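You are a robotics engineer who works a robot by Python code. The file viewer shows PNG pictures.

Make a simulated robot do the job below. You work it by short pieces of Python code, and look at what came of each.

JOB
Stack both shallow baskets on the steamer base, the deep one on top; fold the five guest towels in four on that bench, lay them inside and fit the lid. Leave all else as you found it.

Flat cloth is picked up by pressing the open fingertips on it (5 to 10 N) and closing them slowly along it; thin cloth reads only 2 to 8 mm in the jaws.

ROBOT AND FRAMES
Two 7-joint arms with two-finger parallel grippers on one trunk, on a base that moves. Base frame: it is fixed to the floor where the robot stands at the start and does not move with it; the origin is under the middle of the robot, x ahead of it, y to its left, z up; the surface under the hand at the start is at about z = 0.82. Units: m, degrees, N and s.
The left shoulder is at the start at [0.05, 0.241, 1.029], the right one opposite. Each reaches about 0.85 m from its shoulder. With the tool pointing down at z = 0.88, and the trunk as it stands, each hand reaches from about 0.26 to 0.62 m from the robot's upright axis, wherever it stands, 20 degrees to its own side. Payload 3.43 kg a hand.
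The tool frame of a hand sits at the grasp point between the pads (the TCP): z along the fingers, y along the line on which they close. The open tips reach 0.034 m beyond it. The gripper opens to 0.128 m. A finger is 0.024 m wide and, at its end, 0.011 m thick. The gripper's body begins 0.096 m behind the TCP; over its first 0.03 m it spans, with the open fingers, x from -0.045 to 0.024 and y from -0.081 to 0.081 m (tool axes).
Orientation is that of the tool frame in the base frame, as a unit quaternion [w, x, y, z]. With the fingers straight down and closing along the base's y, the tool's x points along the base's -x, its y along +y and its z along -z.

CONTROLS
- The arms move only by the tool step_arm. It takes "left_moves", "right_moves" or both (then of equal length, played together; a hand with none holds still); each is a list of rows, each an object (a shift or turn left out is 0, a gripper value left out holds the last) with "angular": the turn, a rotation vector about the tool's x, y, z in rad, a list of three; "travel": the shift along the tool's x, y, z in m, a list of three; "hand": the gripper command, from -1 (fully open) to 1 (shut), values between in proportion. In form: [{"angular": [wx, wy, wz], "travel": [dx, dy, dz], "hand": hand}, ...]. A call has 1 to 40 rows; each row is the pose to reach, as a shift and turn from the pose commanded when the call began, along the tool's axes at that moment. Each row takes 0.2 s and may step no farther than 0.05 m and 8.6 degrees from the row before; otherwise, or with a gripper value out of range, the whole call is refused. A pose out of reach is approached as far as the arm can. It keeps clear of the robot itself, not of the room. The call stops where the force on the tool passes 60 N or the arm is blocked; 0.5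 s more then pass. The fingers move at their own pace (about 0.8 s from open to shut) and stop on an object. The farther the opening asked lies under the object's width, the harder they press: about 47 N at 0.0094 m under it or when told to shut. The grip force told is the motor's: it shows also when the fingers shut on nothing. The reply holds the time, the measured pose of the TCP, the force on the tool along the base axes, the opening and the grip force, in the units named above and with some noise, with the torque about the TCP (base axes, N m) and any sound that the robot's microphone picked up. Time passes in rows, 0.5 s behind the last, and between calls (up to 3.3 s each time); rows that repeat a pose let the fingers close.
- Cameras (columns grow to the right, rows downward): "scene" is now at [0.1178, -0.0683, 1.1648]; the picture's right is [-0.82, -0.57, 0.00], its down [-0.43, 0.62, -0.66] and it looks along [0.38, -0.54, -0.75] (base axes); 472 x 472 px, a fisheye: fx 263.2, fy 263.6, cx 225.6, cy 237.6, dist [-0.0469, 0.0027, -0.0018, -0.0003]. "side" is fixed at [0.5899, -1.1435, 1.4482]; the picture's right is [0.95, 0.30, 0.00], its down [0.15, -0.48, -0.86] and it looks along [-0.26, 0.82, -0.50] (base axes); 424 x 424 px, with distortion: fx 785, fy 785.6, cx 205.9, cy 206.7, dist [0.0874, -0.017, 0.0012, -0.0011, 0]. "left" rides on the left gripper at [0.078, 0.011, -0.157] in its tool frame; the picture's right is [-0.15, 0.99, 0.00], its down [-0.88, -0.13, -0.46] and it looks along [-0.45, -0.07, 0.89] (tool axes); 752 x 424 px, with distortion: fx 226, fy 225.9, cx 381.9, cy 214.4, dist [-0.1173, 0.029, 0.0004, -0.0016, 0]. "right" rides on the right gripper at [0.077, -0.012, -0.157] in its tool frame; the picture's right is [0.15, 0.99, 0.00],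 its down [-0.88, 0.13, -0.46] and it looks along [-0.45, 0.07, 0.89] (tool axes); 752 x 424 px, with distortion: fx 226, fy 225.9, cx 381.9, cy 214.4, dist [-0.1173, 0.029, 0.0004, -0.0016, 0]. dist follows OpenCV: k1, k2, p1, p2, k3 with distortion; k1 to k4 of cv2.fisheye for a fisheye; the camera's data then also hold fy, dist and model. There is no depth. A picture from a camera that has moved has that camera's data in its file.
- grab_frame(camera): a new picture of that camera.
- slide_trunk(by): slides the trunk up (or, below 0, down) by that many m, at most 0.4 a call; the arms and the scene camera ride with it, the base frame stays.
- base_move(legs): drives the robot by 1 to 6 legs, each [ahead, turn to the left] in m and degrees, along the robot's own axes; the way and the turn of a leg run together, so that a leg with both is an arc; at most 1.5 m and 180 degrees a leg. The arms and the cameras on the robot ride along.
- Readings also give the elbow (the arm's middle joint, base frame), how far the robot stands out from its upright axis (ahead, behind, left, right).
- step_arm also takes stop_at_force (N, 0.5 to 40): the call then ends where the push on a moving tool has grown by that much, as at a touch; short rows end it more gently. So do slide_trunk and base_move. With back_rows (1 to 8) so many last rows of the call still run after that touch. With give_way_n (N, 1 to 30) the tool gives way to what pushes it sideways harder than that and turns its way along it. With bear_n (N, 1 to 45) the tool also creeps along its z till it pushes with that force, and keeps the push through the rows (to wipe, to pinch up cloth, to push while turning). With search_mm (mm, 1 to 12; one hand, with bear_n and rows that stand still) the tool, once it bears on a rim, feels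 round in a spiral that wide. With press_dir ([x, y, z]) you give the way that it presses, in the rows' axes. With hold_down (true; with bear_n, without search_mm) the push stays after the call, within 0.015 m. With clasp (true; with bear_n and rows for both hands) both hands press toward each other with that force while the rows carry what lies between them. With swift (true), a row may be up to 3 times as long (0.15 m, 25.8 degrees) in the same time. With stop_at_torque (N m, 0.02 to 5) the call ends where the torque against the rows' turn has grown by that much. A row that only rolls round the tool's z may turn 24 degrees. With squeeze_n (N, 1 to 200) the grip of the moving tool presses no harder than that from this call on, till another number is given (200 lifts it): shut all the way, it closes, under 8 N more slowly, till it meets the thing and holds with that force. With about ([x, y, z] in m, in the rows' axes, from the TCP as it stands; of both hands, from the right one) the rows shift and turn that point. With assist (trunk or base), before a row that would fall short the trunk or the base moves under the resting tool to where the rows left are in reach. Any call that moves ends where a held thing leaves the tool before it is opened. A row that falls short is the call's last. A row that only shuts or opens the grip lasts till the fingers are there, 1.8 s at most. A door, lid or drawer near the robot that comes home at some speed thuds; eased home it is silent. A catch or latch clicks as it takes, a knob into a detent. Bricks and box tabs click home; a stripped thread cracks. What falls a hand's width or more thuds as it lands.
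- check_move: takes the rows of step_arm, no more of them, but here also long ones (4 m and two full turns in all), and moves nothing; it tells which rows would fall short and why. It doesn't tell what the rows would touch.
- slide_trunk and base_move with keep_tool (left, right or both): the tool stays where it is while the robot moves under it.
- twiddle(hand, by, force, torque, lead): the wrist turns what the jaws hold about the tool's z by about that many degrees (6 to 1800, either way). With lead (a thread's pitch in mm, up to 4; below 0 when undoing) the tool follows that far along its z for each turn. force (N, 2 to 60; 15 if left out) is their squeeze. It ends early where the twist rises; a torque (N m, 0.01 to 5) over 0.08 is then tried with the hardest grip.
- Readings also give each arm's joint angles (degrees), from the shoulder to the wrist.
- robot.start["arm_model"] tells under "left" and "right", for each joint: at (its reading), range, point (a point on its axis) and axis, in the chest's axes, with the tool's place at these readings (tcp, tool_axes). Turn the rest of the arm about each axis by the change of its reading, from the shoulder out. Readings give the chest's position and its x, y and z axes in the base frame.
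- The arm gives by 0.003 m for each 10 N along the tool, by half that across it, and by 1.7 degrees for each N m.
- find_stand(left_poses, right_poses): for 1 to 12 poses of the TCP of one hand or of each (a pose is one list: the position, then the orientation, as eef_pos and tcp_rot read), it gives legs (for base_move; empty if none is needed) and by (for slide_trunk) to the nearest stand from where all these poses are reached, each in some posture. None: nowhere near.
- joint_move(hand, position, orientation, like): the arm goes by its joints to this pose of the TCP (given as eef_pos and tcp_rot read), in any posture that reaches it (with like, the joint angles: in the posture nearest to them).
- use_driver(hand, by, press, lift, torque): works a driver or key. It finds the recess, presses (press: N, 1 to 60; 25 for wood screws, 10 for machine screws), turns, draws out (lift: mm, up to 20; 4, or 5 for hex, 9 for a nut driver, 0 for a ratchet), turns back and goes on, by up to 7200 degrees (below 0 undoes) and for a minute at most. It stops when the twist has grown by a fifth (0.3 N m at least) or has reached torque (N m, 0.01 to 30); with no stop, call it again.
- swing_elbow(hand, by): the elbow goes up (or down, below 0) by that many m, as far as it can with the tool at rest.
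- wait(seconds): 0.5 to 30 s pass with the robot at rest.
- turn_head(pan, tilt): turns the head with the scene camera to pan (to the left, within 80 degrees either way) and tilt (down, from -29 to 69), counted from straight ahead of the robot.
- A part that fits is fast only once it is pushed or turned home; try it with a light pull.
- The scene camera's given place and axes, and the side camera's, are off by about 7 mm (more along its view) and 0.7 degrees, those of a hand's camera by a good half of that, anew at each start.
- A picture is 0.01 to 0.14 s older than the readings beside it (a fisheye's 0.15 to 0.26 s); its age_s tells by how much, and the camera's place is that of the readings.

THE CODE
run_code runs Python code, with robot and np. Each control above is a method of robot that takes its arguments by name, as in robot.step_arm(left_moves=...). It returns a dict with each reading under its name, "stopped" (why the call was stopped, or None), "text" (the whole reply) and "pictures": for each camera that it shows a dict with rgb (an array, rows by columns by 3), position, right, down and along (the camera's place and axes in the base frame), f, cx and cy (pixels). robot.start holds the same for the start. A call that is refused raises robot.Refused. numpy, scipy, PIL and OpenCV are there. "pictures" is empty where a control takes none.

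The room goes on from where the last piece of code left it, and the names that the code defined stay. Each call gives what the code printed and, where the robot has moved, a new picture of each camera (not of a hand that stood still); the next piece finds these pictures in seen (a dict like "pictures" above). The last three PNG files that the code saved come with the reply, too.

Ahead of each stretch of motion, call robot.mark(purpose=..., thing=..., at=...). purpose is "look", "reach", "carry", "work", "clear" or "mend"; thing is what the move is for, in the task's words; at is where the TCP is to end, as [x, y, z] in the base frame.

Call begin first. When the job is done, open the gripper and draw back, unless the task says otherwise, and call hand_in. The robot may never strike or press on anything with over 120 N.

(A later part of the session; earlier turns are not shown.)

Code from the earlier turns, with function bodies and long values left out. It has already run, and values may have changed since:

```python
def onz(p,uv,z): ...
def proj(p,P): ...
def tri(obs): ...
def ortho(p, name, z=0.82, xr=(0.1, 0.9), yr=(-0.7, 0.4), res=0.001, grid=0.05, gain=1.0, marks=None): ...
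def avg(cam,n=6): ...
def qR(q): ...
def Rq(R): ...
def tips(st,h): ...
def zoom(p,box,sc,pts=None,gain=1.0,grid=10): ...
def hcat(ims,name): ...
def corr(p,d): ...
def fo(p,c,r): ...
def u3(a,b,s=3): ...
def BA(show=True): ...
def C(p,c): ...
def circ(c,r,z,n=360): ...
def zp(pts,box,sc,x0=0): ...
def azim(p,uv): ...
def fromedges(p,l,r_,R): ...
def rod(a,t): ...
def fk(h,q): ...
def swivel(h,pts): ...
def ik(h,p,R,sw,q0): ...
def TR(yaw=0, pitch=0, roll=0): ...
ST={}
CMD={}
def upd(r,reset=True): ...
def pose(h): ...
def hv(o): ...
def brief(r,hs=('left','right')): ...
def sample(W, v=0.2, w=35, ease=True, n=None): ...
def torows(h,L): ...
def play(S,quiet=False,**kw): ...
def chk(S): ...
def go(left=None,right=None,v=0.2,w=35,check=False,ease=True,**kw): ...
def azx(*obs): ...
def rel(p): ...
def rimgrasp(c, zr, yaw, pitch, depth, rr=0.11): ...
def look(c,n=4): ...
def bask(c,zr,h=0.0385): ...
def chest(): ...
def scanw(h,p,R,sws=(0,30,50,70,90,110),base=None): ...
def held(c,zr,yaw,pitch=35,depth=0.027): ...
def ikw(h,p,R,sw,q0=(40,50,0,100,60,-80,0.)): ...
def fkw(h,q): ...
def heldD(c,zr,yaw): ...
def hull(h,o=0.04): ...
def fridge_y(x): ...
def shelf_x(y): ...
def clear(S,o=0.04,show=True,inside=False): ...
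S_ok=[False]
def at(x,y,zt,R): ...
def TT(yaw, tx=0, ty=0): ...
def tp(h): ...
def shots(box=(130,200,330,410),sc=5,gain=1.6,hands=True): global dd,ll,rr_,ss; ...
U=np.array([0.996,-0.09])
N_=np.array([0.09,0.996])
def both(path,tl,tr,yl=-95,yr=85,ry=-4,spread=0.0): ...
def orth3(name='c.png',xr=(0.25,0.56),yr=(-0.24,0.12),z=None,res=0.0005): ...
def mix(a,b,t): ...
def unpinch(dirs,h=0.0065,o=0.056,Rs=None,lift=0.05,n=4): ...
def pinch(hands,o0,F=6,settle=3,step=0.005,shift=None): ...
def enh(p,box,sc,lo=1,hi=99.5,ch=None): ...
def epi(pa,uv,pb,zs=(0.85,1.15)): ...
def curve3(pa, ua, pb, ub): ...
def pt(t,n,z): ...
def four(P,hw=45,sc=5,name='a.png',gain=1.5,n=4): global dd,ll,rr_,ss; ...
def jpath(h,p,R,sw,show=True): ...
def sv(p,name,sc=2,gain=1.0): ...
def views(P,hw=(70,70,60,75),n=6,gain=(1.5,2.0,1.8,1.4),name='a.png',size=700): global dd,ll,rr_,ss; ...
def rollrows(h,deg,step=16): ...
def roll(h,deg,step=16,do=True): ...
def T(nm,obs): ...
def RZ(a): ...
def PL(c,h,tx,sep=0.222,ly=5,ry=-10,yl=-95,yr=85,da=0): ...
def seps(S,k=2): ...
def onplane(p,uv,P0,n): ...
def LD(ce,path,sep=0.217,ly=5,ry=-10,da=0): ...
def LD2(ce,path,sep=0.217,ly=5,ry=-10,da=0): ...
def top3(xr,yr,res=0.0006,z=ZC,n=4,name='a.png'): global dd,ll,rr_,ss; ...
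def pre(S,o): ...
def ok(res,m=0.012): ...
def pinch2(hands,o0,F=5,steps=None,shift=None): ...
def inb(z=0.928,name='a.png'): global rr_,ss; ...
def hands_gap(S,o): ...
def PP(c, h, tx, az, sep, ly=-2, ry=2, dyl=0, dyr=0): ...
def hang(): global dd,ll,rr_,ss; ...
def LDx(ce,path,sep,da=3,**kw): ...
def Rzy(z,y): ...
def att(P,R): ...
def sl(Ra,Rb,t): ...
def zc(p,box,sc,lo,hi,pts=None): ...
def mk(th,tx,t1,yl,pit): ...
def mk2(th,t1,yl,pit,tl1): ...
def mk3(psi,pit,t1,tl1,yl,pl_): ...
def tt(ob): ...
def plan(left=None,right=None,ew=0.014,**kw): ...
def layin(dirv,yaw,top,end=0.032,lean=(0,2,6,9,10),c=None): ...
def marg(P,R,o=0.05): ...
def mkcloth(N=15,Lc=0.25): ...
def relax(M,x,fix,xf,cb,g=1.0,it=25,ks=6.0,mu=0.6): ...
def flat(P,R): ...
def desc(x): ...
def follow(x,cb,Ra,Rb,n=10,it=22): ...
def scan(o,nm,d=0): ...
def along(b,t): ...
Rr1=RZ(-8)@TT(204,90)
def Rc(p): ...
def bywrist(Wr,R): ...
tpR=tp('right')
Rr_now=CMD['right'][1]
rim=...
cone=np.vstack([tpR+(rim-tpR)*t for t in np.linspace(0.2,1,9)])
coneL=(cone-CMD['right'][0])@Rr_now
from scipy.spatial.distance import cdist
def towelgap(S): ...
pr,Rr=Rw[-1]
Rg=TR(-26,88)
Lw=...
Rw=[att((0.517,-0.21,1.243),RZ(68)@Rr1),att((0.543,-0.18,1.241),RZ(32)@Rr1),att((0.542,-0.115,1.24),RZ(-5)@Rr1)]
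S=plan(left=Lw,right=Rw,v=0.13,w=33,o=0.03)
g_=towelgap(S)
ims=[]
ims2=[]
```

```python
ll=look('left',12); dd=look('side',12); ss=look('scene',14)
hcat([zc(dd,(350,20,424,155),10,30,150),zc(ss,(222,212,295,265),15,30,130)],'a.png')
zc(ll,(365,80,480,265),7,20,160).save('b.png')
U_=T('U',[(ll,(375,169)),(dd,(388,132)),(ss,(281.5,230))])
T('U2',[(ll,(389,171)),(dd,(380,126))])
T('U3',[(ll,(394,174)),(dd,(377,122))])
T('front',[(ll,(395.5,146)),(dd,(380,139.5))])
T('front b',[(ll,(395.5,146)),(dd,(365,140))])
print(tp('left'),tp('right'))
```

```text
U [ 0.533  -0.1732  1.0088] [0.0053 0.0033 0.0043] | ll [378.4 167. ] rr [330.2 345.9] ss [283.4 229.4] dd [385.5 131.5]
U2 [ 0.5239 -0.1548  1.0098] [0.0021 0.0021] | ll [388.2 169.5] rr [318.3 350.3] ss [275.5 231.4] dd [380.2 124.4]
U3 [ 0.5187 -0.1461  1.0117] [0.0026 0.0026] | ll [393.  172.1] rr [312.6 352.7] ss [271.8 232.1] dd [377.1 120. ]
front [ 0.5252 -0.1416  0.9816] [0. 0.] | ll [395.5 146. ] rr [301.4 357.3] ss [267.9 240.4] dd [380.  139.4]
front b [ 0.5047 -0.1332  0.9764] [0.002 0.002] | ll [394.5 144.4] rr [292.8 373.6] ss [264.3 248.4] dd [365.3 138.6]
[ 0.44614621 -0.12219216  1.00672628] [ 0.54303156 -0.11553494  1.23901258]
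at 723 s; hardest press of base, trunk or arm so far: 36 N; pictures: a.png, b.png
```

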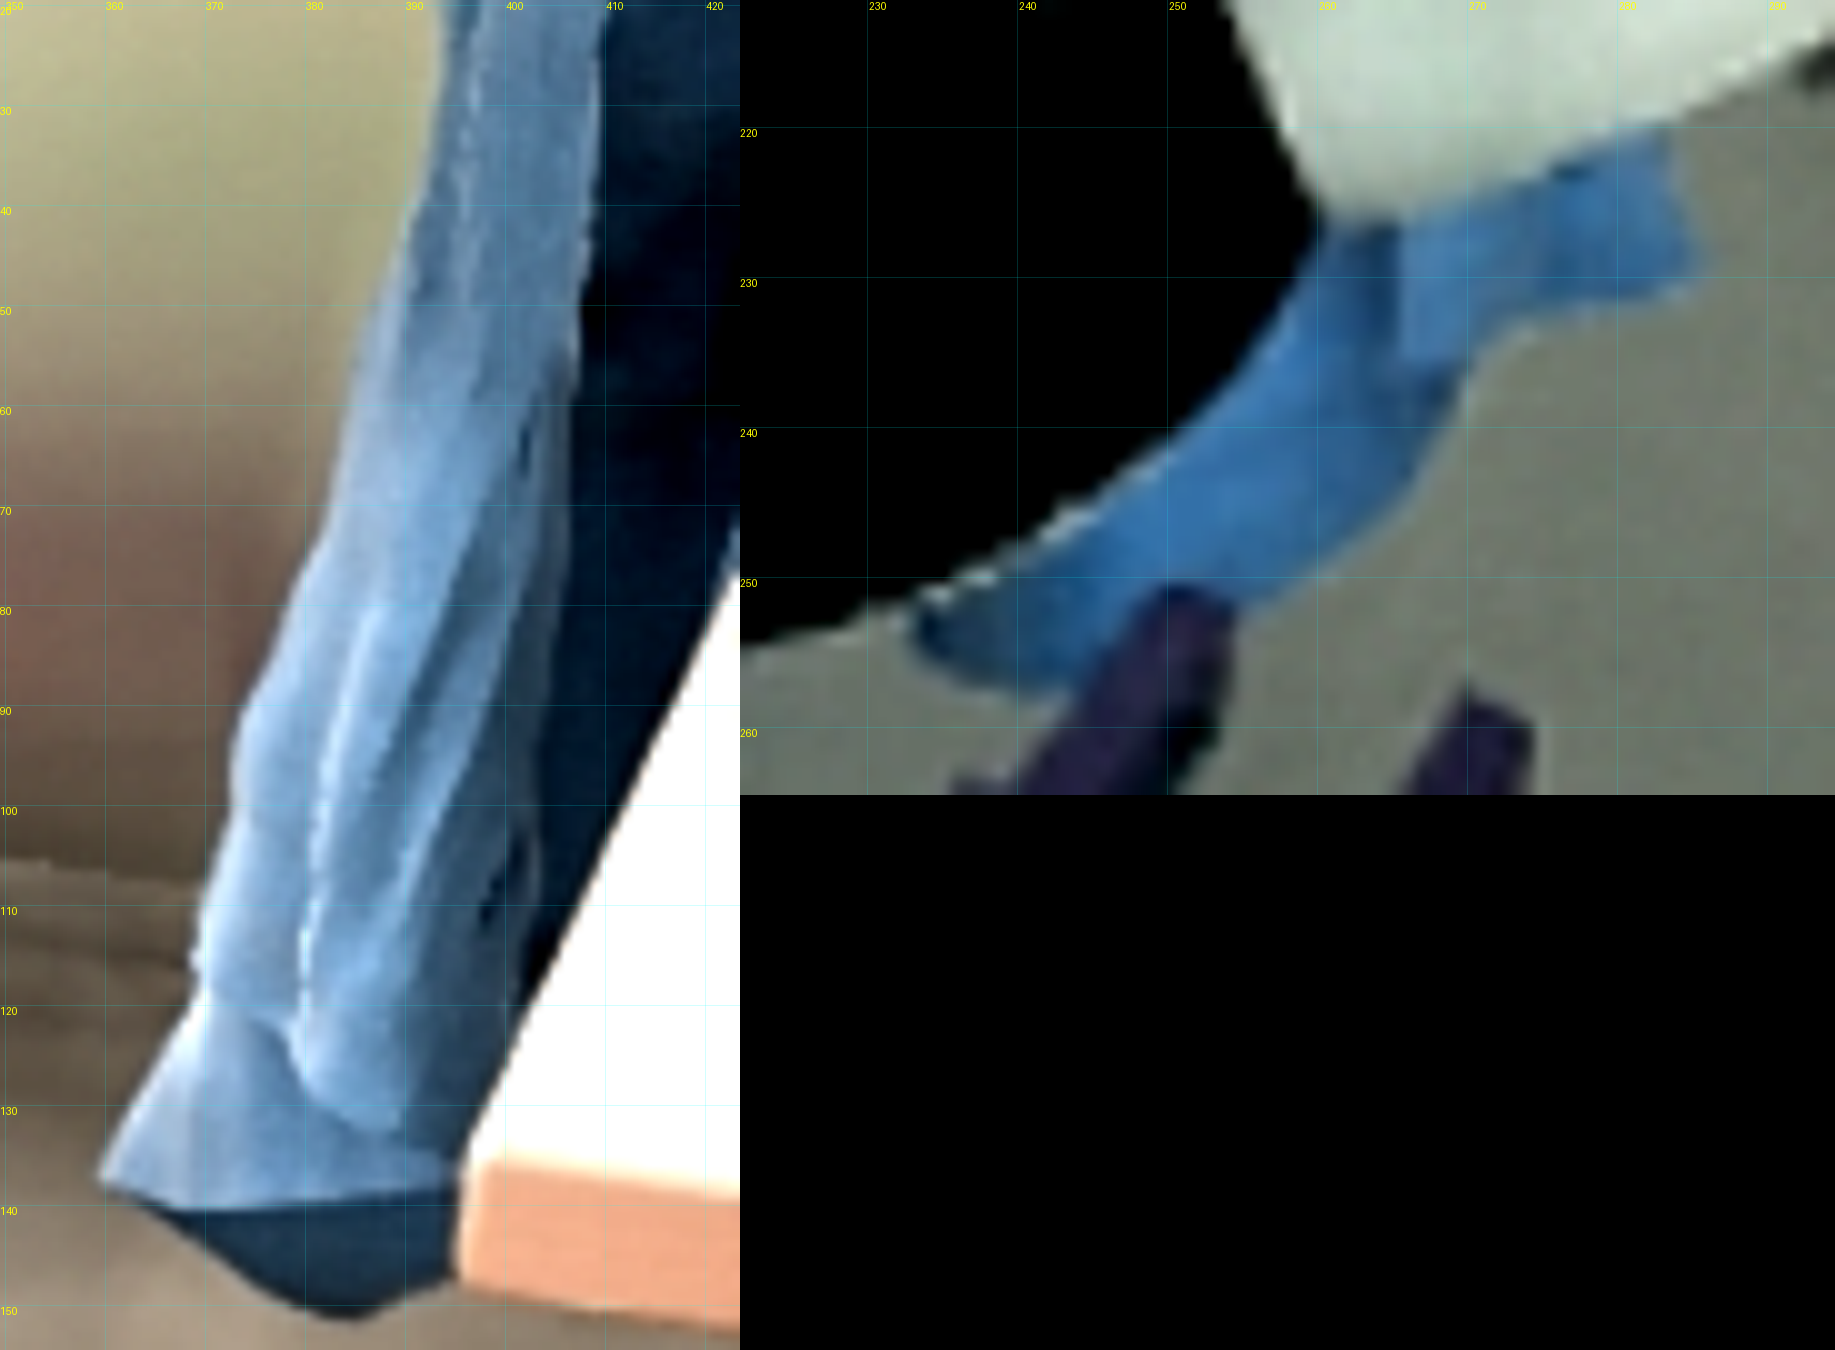

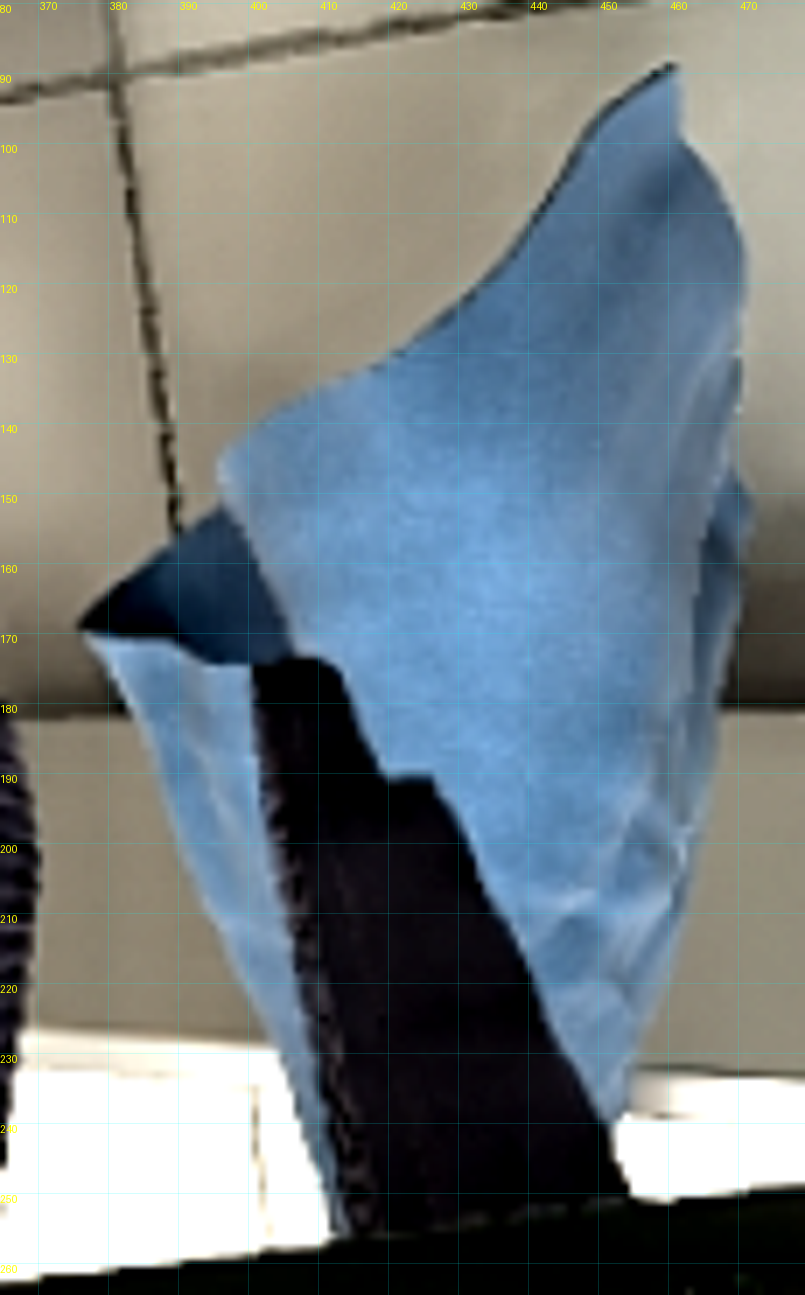

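```python
cB=T('B',[(ss,(265.3,236)),(dd,(369.5,119))])
Rg=TR(-54,90); X,Y,Z=Rg.T; up=np.array([0,0,1.])
tg=cB+0.0215*Z+0.0105*up
Lw=[att((0.468,-0.146,0.995),TR(-40,89))+(0.026,),att(tg-0.03*Y-0.031*up,Rg)+(0.026,),att(tg-0.002*Y-0.031*up,Rg)+(0.026,)]
print([(w[0]+0.034*w[1][:,2]).round(3) for w in Lw])
S=plan(left=Lw,v=[0.1,0.1,0.05],w=30,o=0.026)
if S_ok[0] and np.linalg.norm(cB-[0.507,-0.134,1.012])<0.012:
    robot.mark(purpose='reach',thing='blue towel (second corner)',at=list(att(tg,Rg)[0]))
    play(S)
    ll=look('left',6); dd=look('side',6); ss=look('scene',8)
    hcat([zc(ll,(340,140,440,265),8,10,160),zc(dd,(340,60,424,160),10,20,150)],'a.png')
```

```text
B [ 0.5084 -0.1327  1.0073] [0.0014 0.0014] | ll [399.6 170.9] rr [301.  360.9] ss [265.5 236.6] dd [370.3 118.2]
[array([ 0.468, -0.146,  0.995]), array([ 0.497, -0.168,  0.987]), array([ 0.519, -0.151,  0.987])]
clear: {'l.elbowworst': '0.049@3'} hands 0.130@1
check: 9 rows; every row is in reach
t 724.9 stopped: None chest [-0.0445, -0.0896, 1.2234] [-0.0446, -0.0906, 9.0]
  left [0.5004, -0.1235, 0.9883] F [-0.5, 1.1, -2.1] T [-0.21, -0.11, -0.24] open 0.026 0.1 q [32.1, 16.8, -53.3, 88.2, 102.8, -13.7, -67.1] E [0.126, 0.255, 0.974]
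  > left joints allow a turn about the tool's z of: [100.0, -290.0]
  > hardest press of base, trunk or arm so far: 36 N
  > stops so far: 2
at 725 s; hardest press of base, trunk or arm so far: 36 N; pictures: scene, left, side, a.png
```

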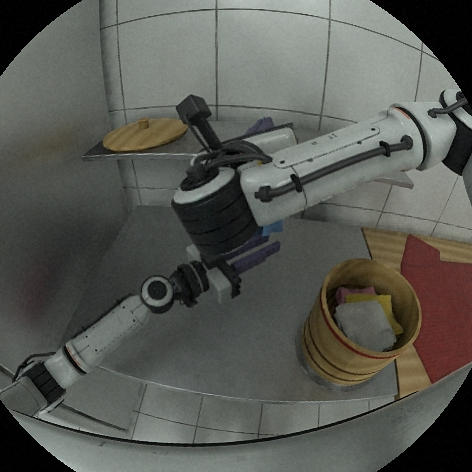

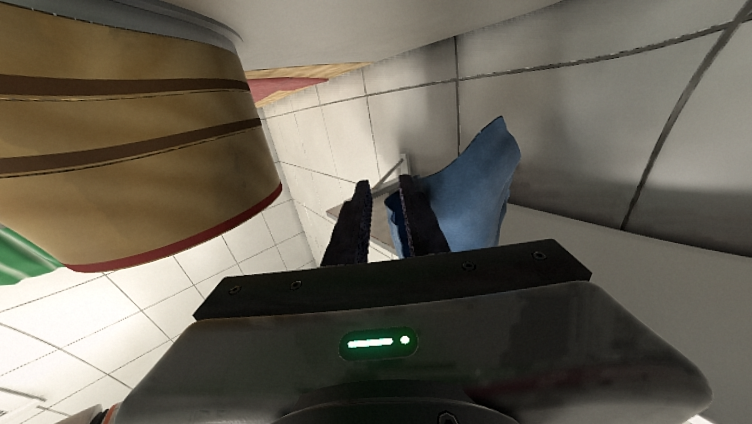

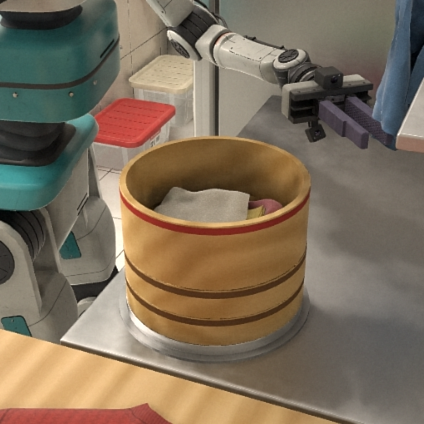

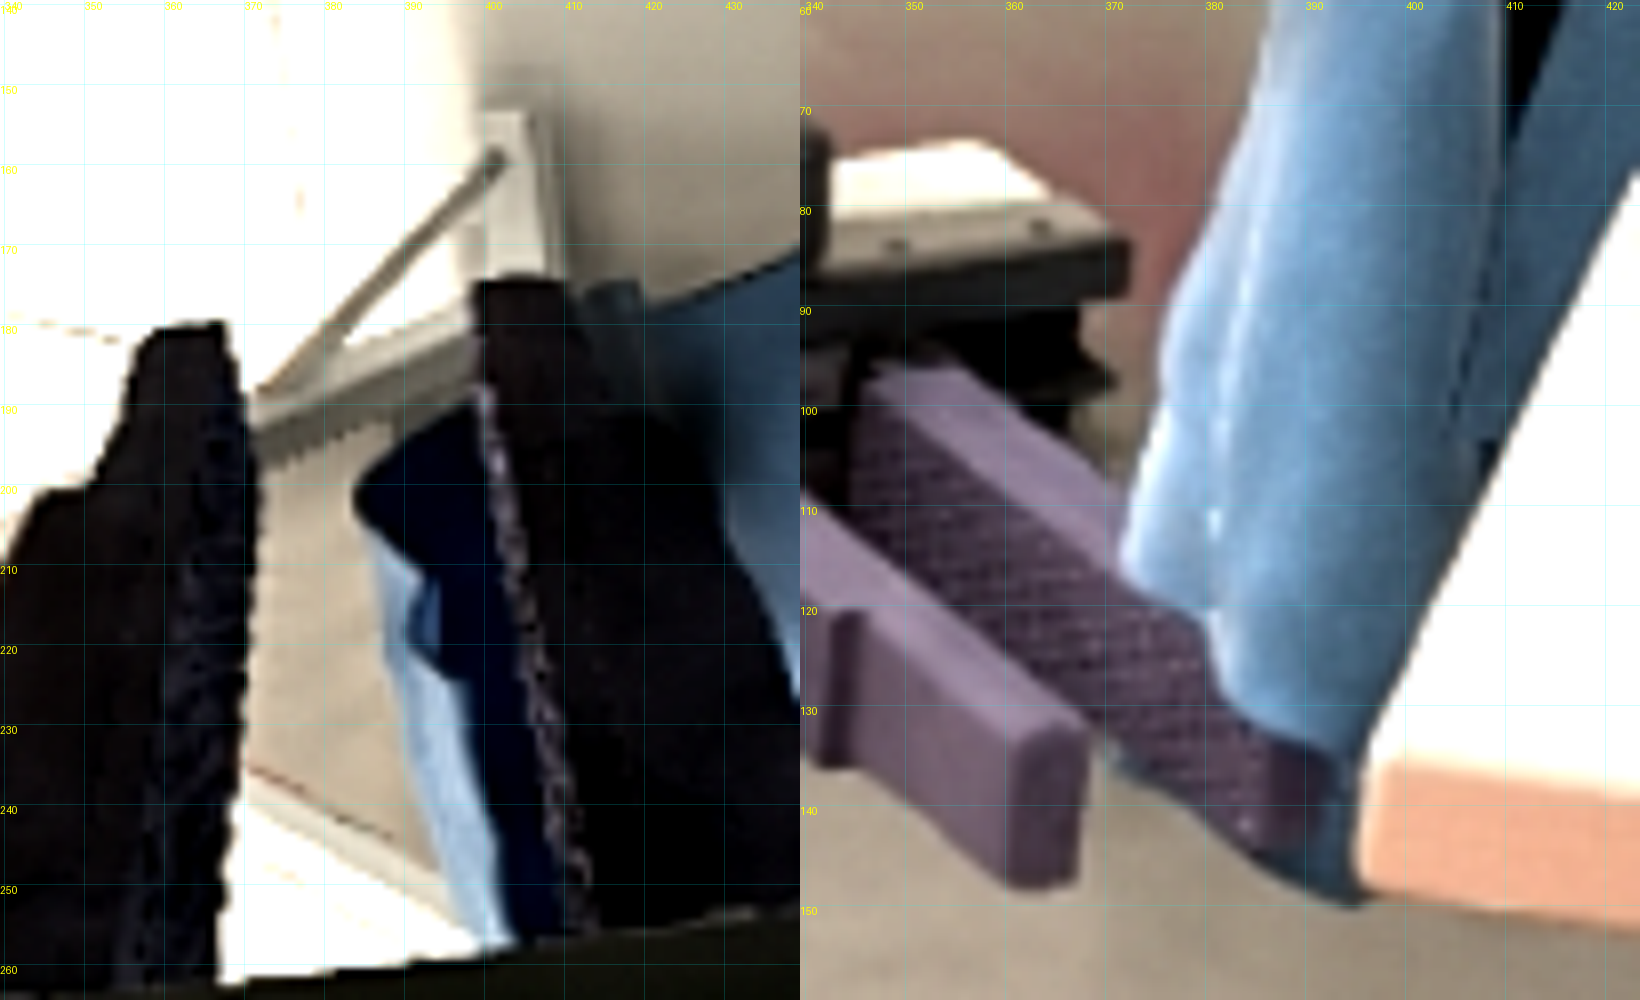

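```python
ll=look('left',8); dd=look('side',8)
hcat([zc(ll,(365,180,425,265),11,10,120),zc(dd,(355,90,410,150),15,20,150)],'a.png')
cB=T('B',[(ll,(397.5,225)),(dd,(371.5,117.5))]); m1=T('m',[(ll,(392,211)),(dd,(380.5,122))]); U_=T('U',[(ll,(383.5,201)),(dd,(386,132))])
pl,Rl=pose('left')
for q in(cB,m1,U_): print(((q-tp('left'))@Rl).round(4))
```

```text
B [ 0.5082 -0.1211  1.0058] [0.0022 0.0022] | ll [397.4 222.3] rr [291.8 360.6] ss [260. 237.] dd [371.1 115.9]
m [ 0.5236 -0.1485  1.0106] [0.0001 0.0001] | ll [392. 211.] rr [314.1 349.7] ss [272.6 231.1] dd [380.5 121.9]
U [ 0.5339 -0.1765  1.0108] [0.001 0.001] | ll [383.2 200.1] rr [332.9 344.9] ss [284.9 228.5] dd [386.1 131.2]
[-0.0175  0.0076 -0.0312]
[-0.0222  0.0038 -0.    ]
[-0.0222 -0.0045  0.0286]
at 725 s; hardest press of base, trunk or arm so far: 36 N; pictures: a.png
```

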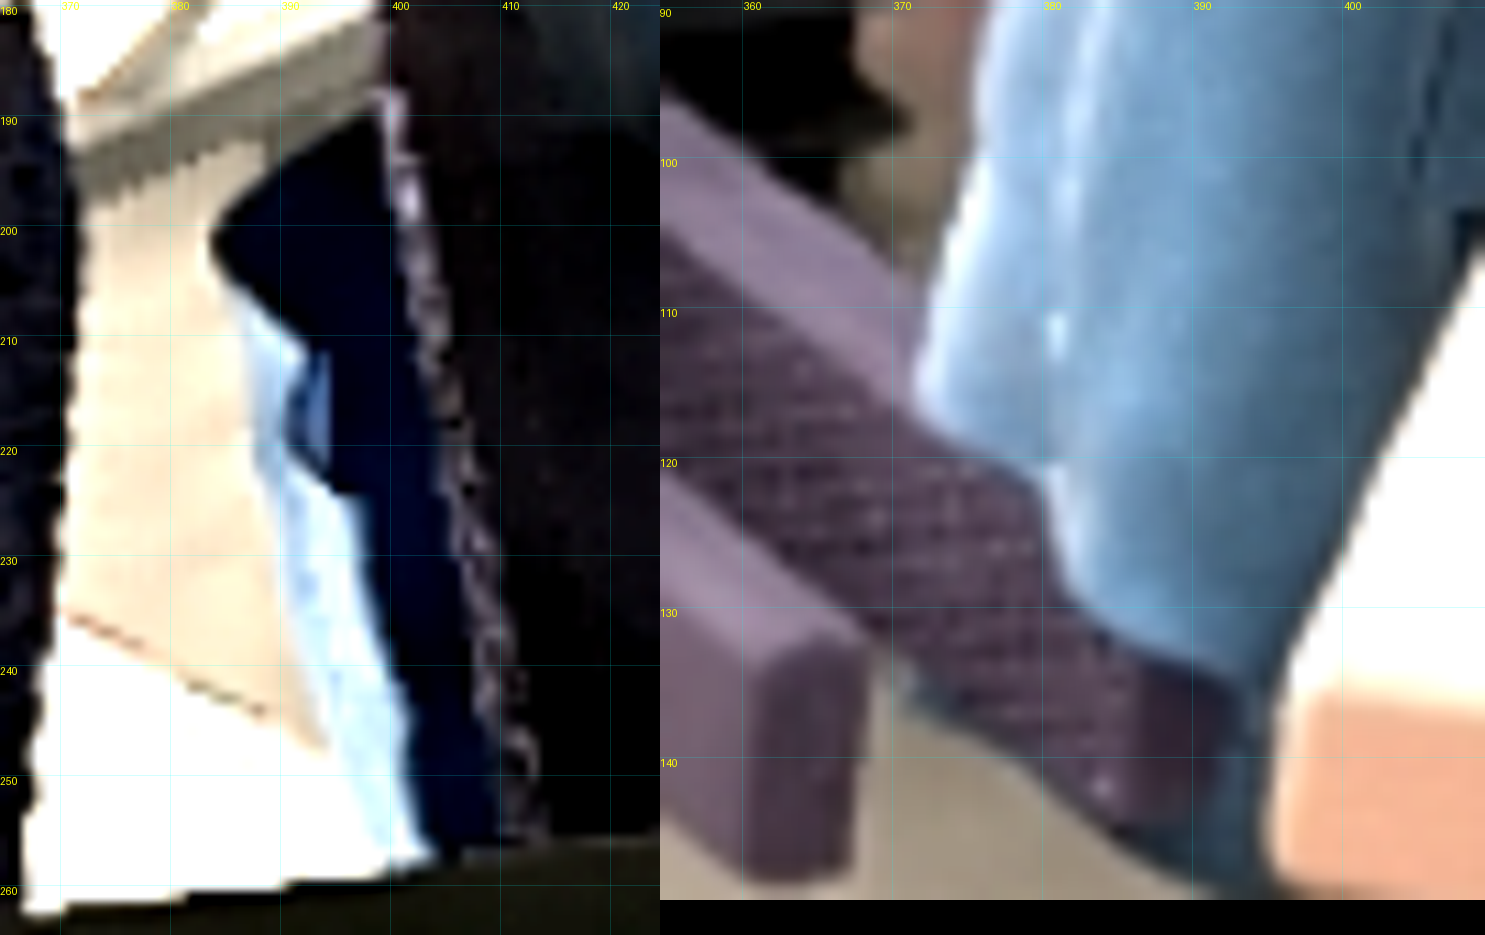

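```python
p,R=CMD['left']
Lw=[(p+R@[-0.008,0.004,-0.005],R,0.026),(p+R@[-0.029,0.004,-0.008],R,0.026)]
S=plan(left=Lw,v=0.06,o=0.026)
if S_ok[0]:
    robot.mark(purpose='reach',thing='blue towel (second corner)',at=list(Lw[-1][0]))
    play(S)
    ll=look('left',6); dd=look('side',6)
    hcat([zc(ll,(350,150,425,265),9,5,130),zc(dd,(345,70,415,150),12,20,150)],'a.png')
```

```text
clear: {'l.elbowworst': '0.042@4'} hands 0.117@4
check: 4 rows; every row is in reach
t 726.2 stopped: None chest [-0.0445, -0.0898, 1.2234] [-0.0446, -0.0906, 9.0]
  left [0.4982, -0.115, 1.0174] F [0.0, 1.0, -3.7] T [-0.38, -0.27, -0.21] open 0.026 0.1 q [39.2, 22.4, -60.5, 93.1, 96.1, -8.1, -51.5] E [0.144, 0.286, 1.002]
  > left joints allow a turn about the tool's z of: [120.0, -280.0]
  > hardest press of base, trunk or arm so far: 36 N
  > stops so far: 2
at 727 s; hardest press of base, trunk or arm so far: 36 N; pictures: scene, left, side, a.png
```

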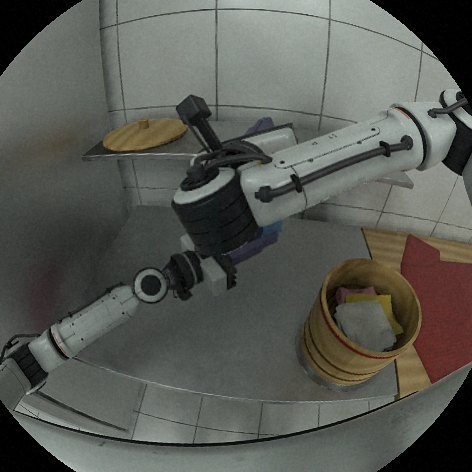

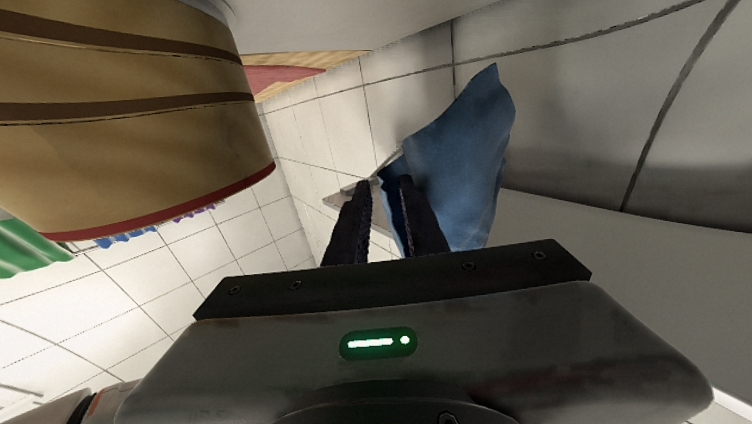

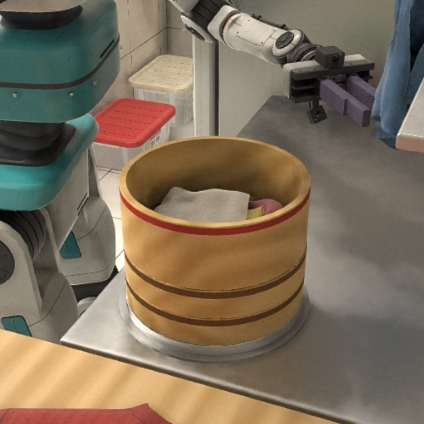

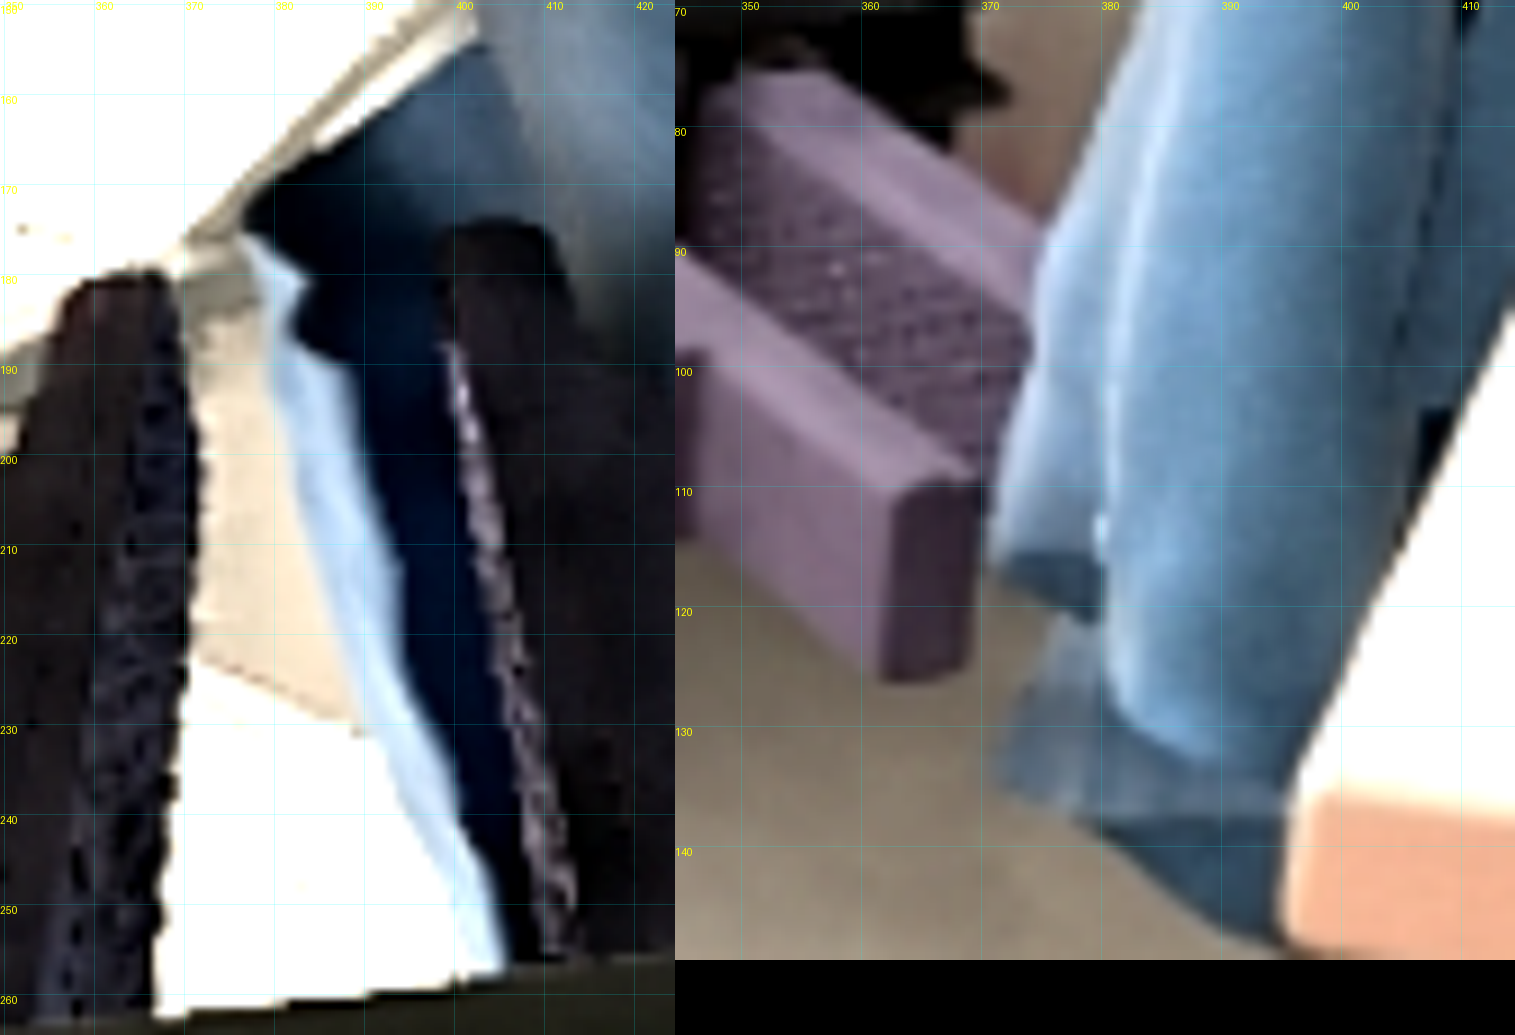

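```python
cB=T('B',[(ll,(388.5,190)),(dd,(370.5,116.5))]); m1=T('m',[(ll,(383.5,181)),(dd,(380,121.5))]); h1=T('h',[(ll,(394,213)),(dd,(374.5,96))])
pl,Rl=pose('left')
for q in(cB,m1,h1): print(((q-tp('left'))@Rl).round(4))
for z in(-0.01,-0.015,-0.02,-0.025):
    q=tp('left')+Rl@[0.011,0.002,z]; print(z,proj(ll,q).round(1),proj(dd,q).round(1))
for nm,q in (('outer tip low in',[0.012,-0.013,0]),('outer tip top in',[-0.012,-0.013,0]),('outer low out',[0.012,-0.024,0]),('inner low in',[0.012,0.013,0])):
    q=tp('left')+Rl@q; print(nm,proj(ll,q).round(1),proj(dd,q).round(1))
```

```text
B [ 0.5073 -0.1202  1.0066] [0.0019 0.0019] | ll [387.7 187.7] rr [291.3 360.9] ss [259.6 237. ] dd [370.7 115. ]
m [ 0.5228 -0.1479  1.0112] [0.0003 0.0003] | ll [383.4 180.7] rr [313.9 350. ] ss [272.4 231.1] dd [380.1 121.3]
h [ 0.5103 -0.121   1.0333] [0.0021 0.0021] | ll [394.2 215.4] rr [299.7 349.1] ss [261.1 226.3] dd [374.8  97.5]
[ 0.0108  0.0042 -0.0244]
[0.0064 0.0003 0.0071]
[-0.0158  0.0062 -0.0219]
-0.01 [[384.7 181.8]] [[374.5 119.4]]
-0.015 [[384.7 183.8]] [[372.6 118. ]]
-0.02 [[384.8 185.9]] [[370.8 116.6]]
-0.025 [[384.9 188.1]] [[369.  115.2]]
outer tip low in [[367.7 179.5]] [[368.2 124.5]]
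outer tip top in [[372.2 203.7]] [[370. 108.]]
outer low out [[355.6 181.2]] [[360.9 125.7]]
inner low in [[396.7 175.3]] [[385.3 121.7]]
at 727 s; hardest press of base, trunk or arm so far: 36 N; pictures: none, as the robot has not moved
```

```python
p,R=CMD['left']
robot.mark(purpose='reach',thing='blue towel (grip the second corner)',at=list(p))
r=play({'left':[(p,R,0.0)]})
print(N_,U)
KW=dict(ly=15,ry=-5,yl=-85)
Lf,Rf=PL([0.335,-0.02],0.263,10,sep=0.224,da=3,**KW)
Ra=CMD['right'][1]
Lw=[att((0.512,-0.095,1.035),TR(-66,55)),att((0.455,-0.005,1.058),TT(-76,10,-16)),Lf]
Rw=[att((0.525,-0.175,1.22),sl(Ra,Rf[1],0.36)),att((0.47,-0.18,1.165),sl(Ra,Rf[1],0.7)),Rf]
S=plan(left=Lw,right=Rw,v=0.16,w=36,o=0.004); seps(S)
ll=look('left',6); dd=look('side',6)
hcat([zc(ll,(350,150,425,265),9,5,130),zc(dd,(345,70,415,150),12,20,150)],'a.png')
```

```text
t 727.4 stopped: None chest [-0.0445, -0.0898, 1.2234] [-0.0446, -0.0906, 9.0]
  left [0.4983, -0.1149, 1.0173] F [0.2, 1.4, -3.7] T [-0.38, -0.3, -0.29] open 0.0018 47.4 q [39.1, 22.4, -60.4, 93.1, 96.2, -8.2, -51.7] E [0.144, 0.286, 1.002]
  > left_mean force: [0.17, 1.34, -3.79]
  > right_mean force: [-0.18, -5.69, -0.59]
  > left joints allow a turn about the tool's z of: [120.0, -280.0]
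  > hardest press of base, trunk or arm so far: 36 N
  > stops so far: 2
[0.09  0.996] [ 0.996 -0.09 ]
clear: {'l.shelf': '0.057@7', 'l.elbowworst': '0.022@4'} hands 0.032@18
check: 18 rows; every row is in reach
[0.222, 0.211, 0.204, 0.2, 0.197, 0.198, 0.206, 0.211, 0.218]
at 728 s; hardest press of base, trunk or arm so far: 36 N; pictures: scene, left, side, a.png
```

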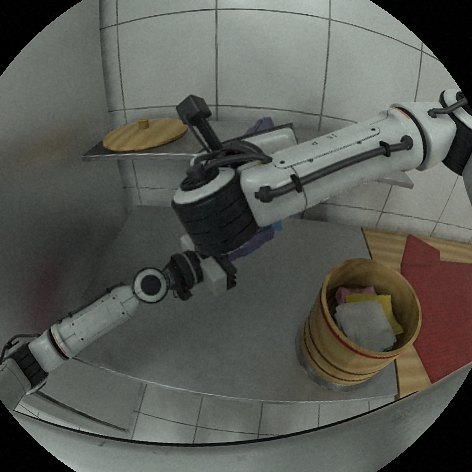

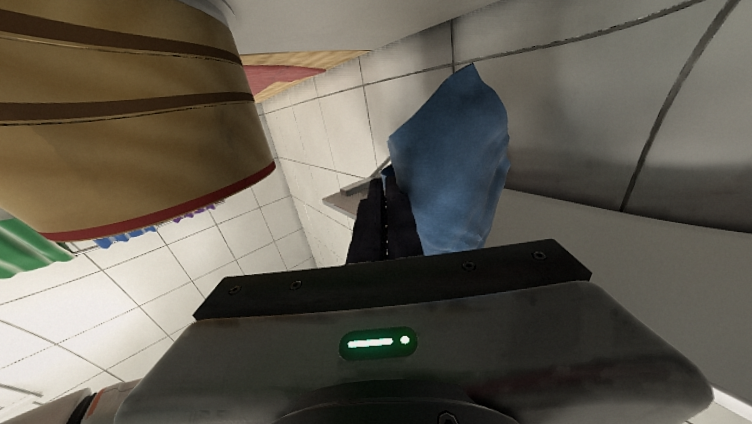

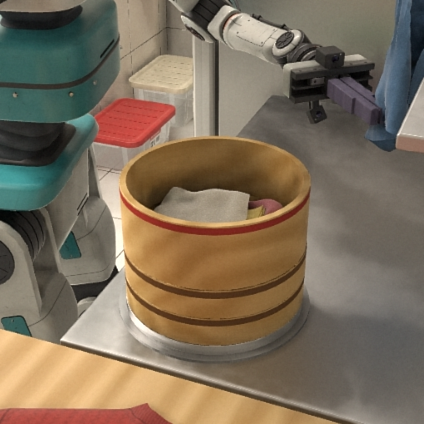

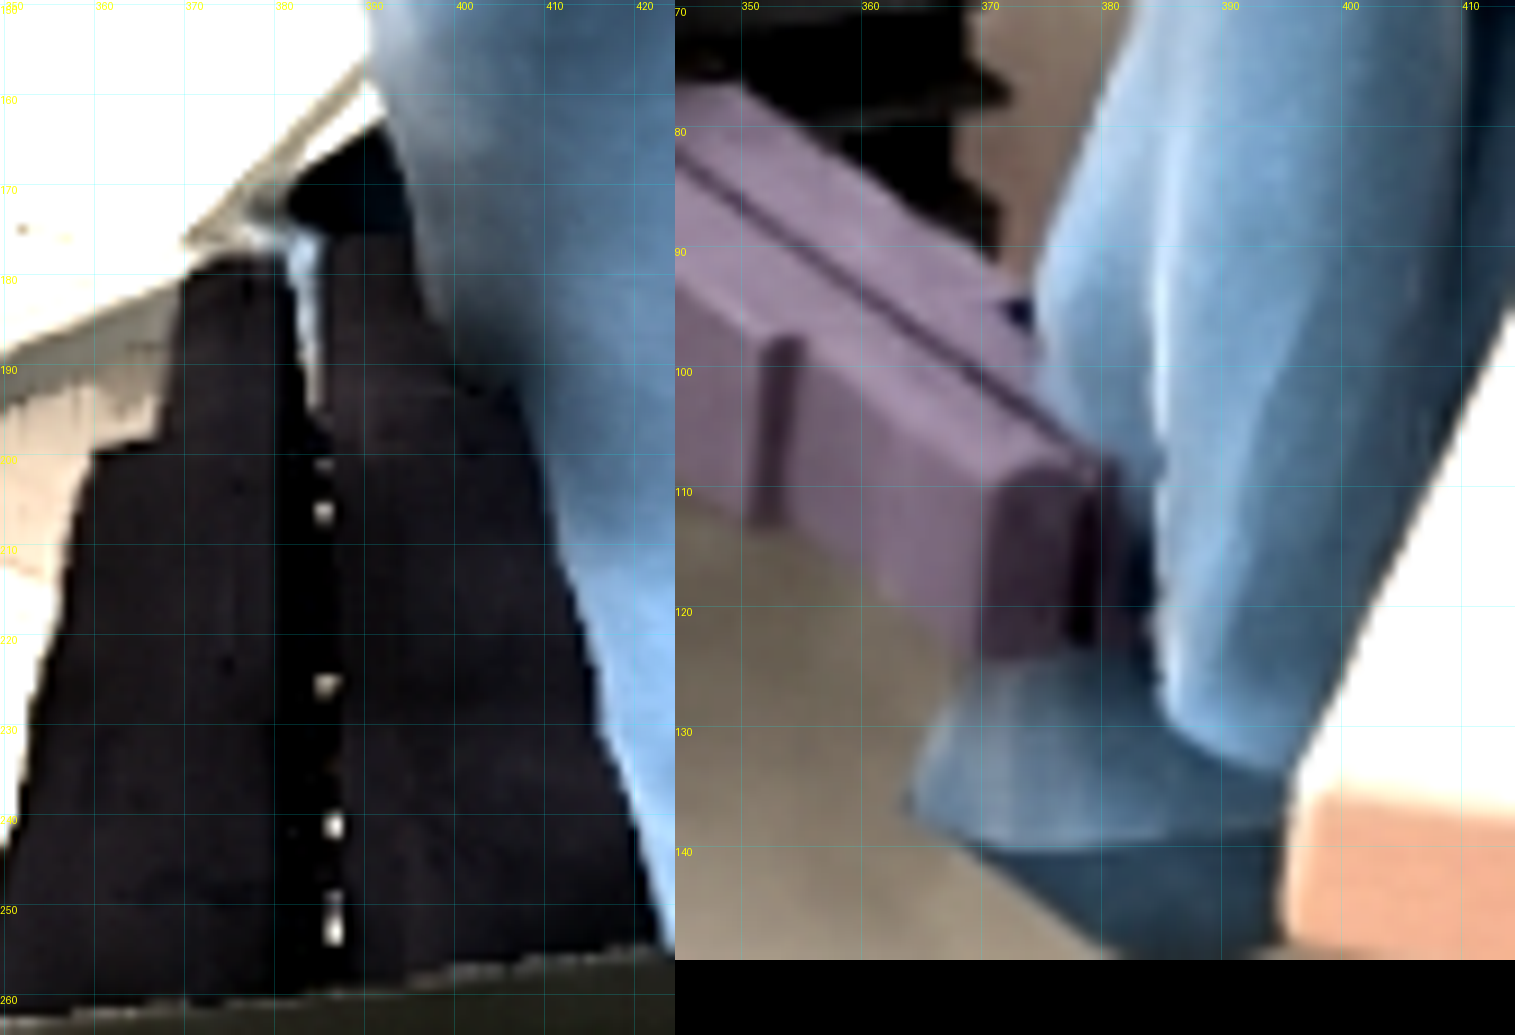

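```python
if S_ok[0]:
    robot.mark(purpose='work',thing='blue towel (spread it by two corners)',at=list(Rf[0]))
    play(S)
    hang()
```

```text
t 732.2 stopped: None chest [-0.0445, -0.0896, 1.2226] [-0.0446, -0.0906, 9.0]
  left [0.3334, 0.0836, 1.1131] F [-2.0, -1.0, 0.4] T [0.23, -0.31, -0.05] open 0.0018 46.9 q [114.7, 26.3, -94.0, 113.4, 100.1, -99.9, -5.3] E [0.209, 0.313, 1.341]
  right [0.325, -0.1287, 1.1134] F [1.7, 0.7, -0.9] T [0.06, -0.02, -0.02] open 0.0018 46.5 q [127.4, 26.2, -103.6, 118.5, 112.3, -84.7, 7.2] E [0.287, -0.405, 1.393]
  > left joints allow a turn about the tool's z of: [160.0, -180.0]
  > right joints allow a turn about the tool's z of: [200.0, -180.0]
  > hardest press of base, trunk or arm so far: 36 N
  > stops so far: 2
at 733 s; hardest press of base, trunk or arm so far: 36 N; pictures: scene, right, left, side, a.png, b.png
```

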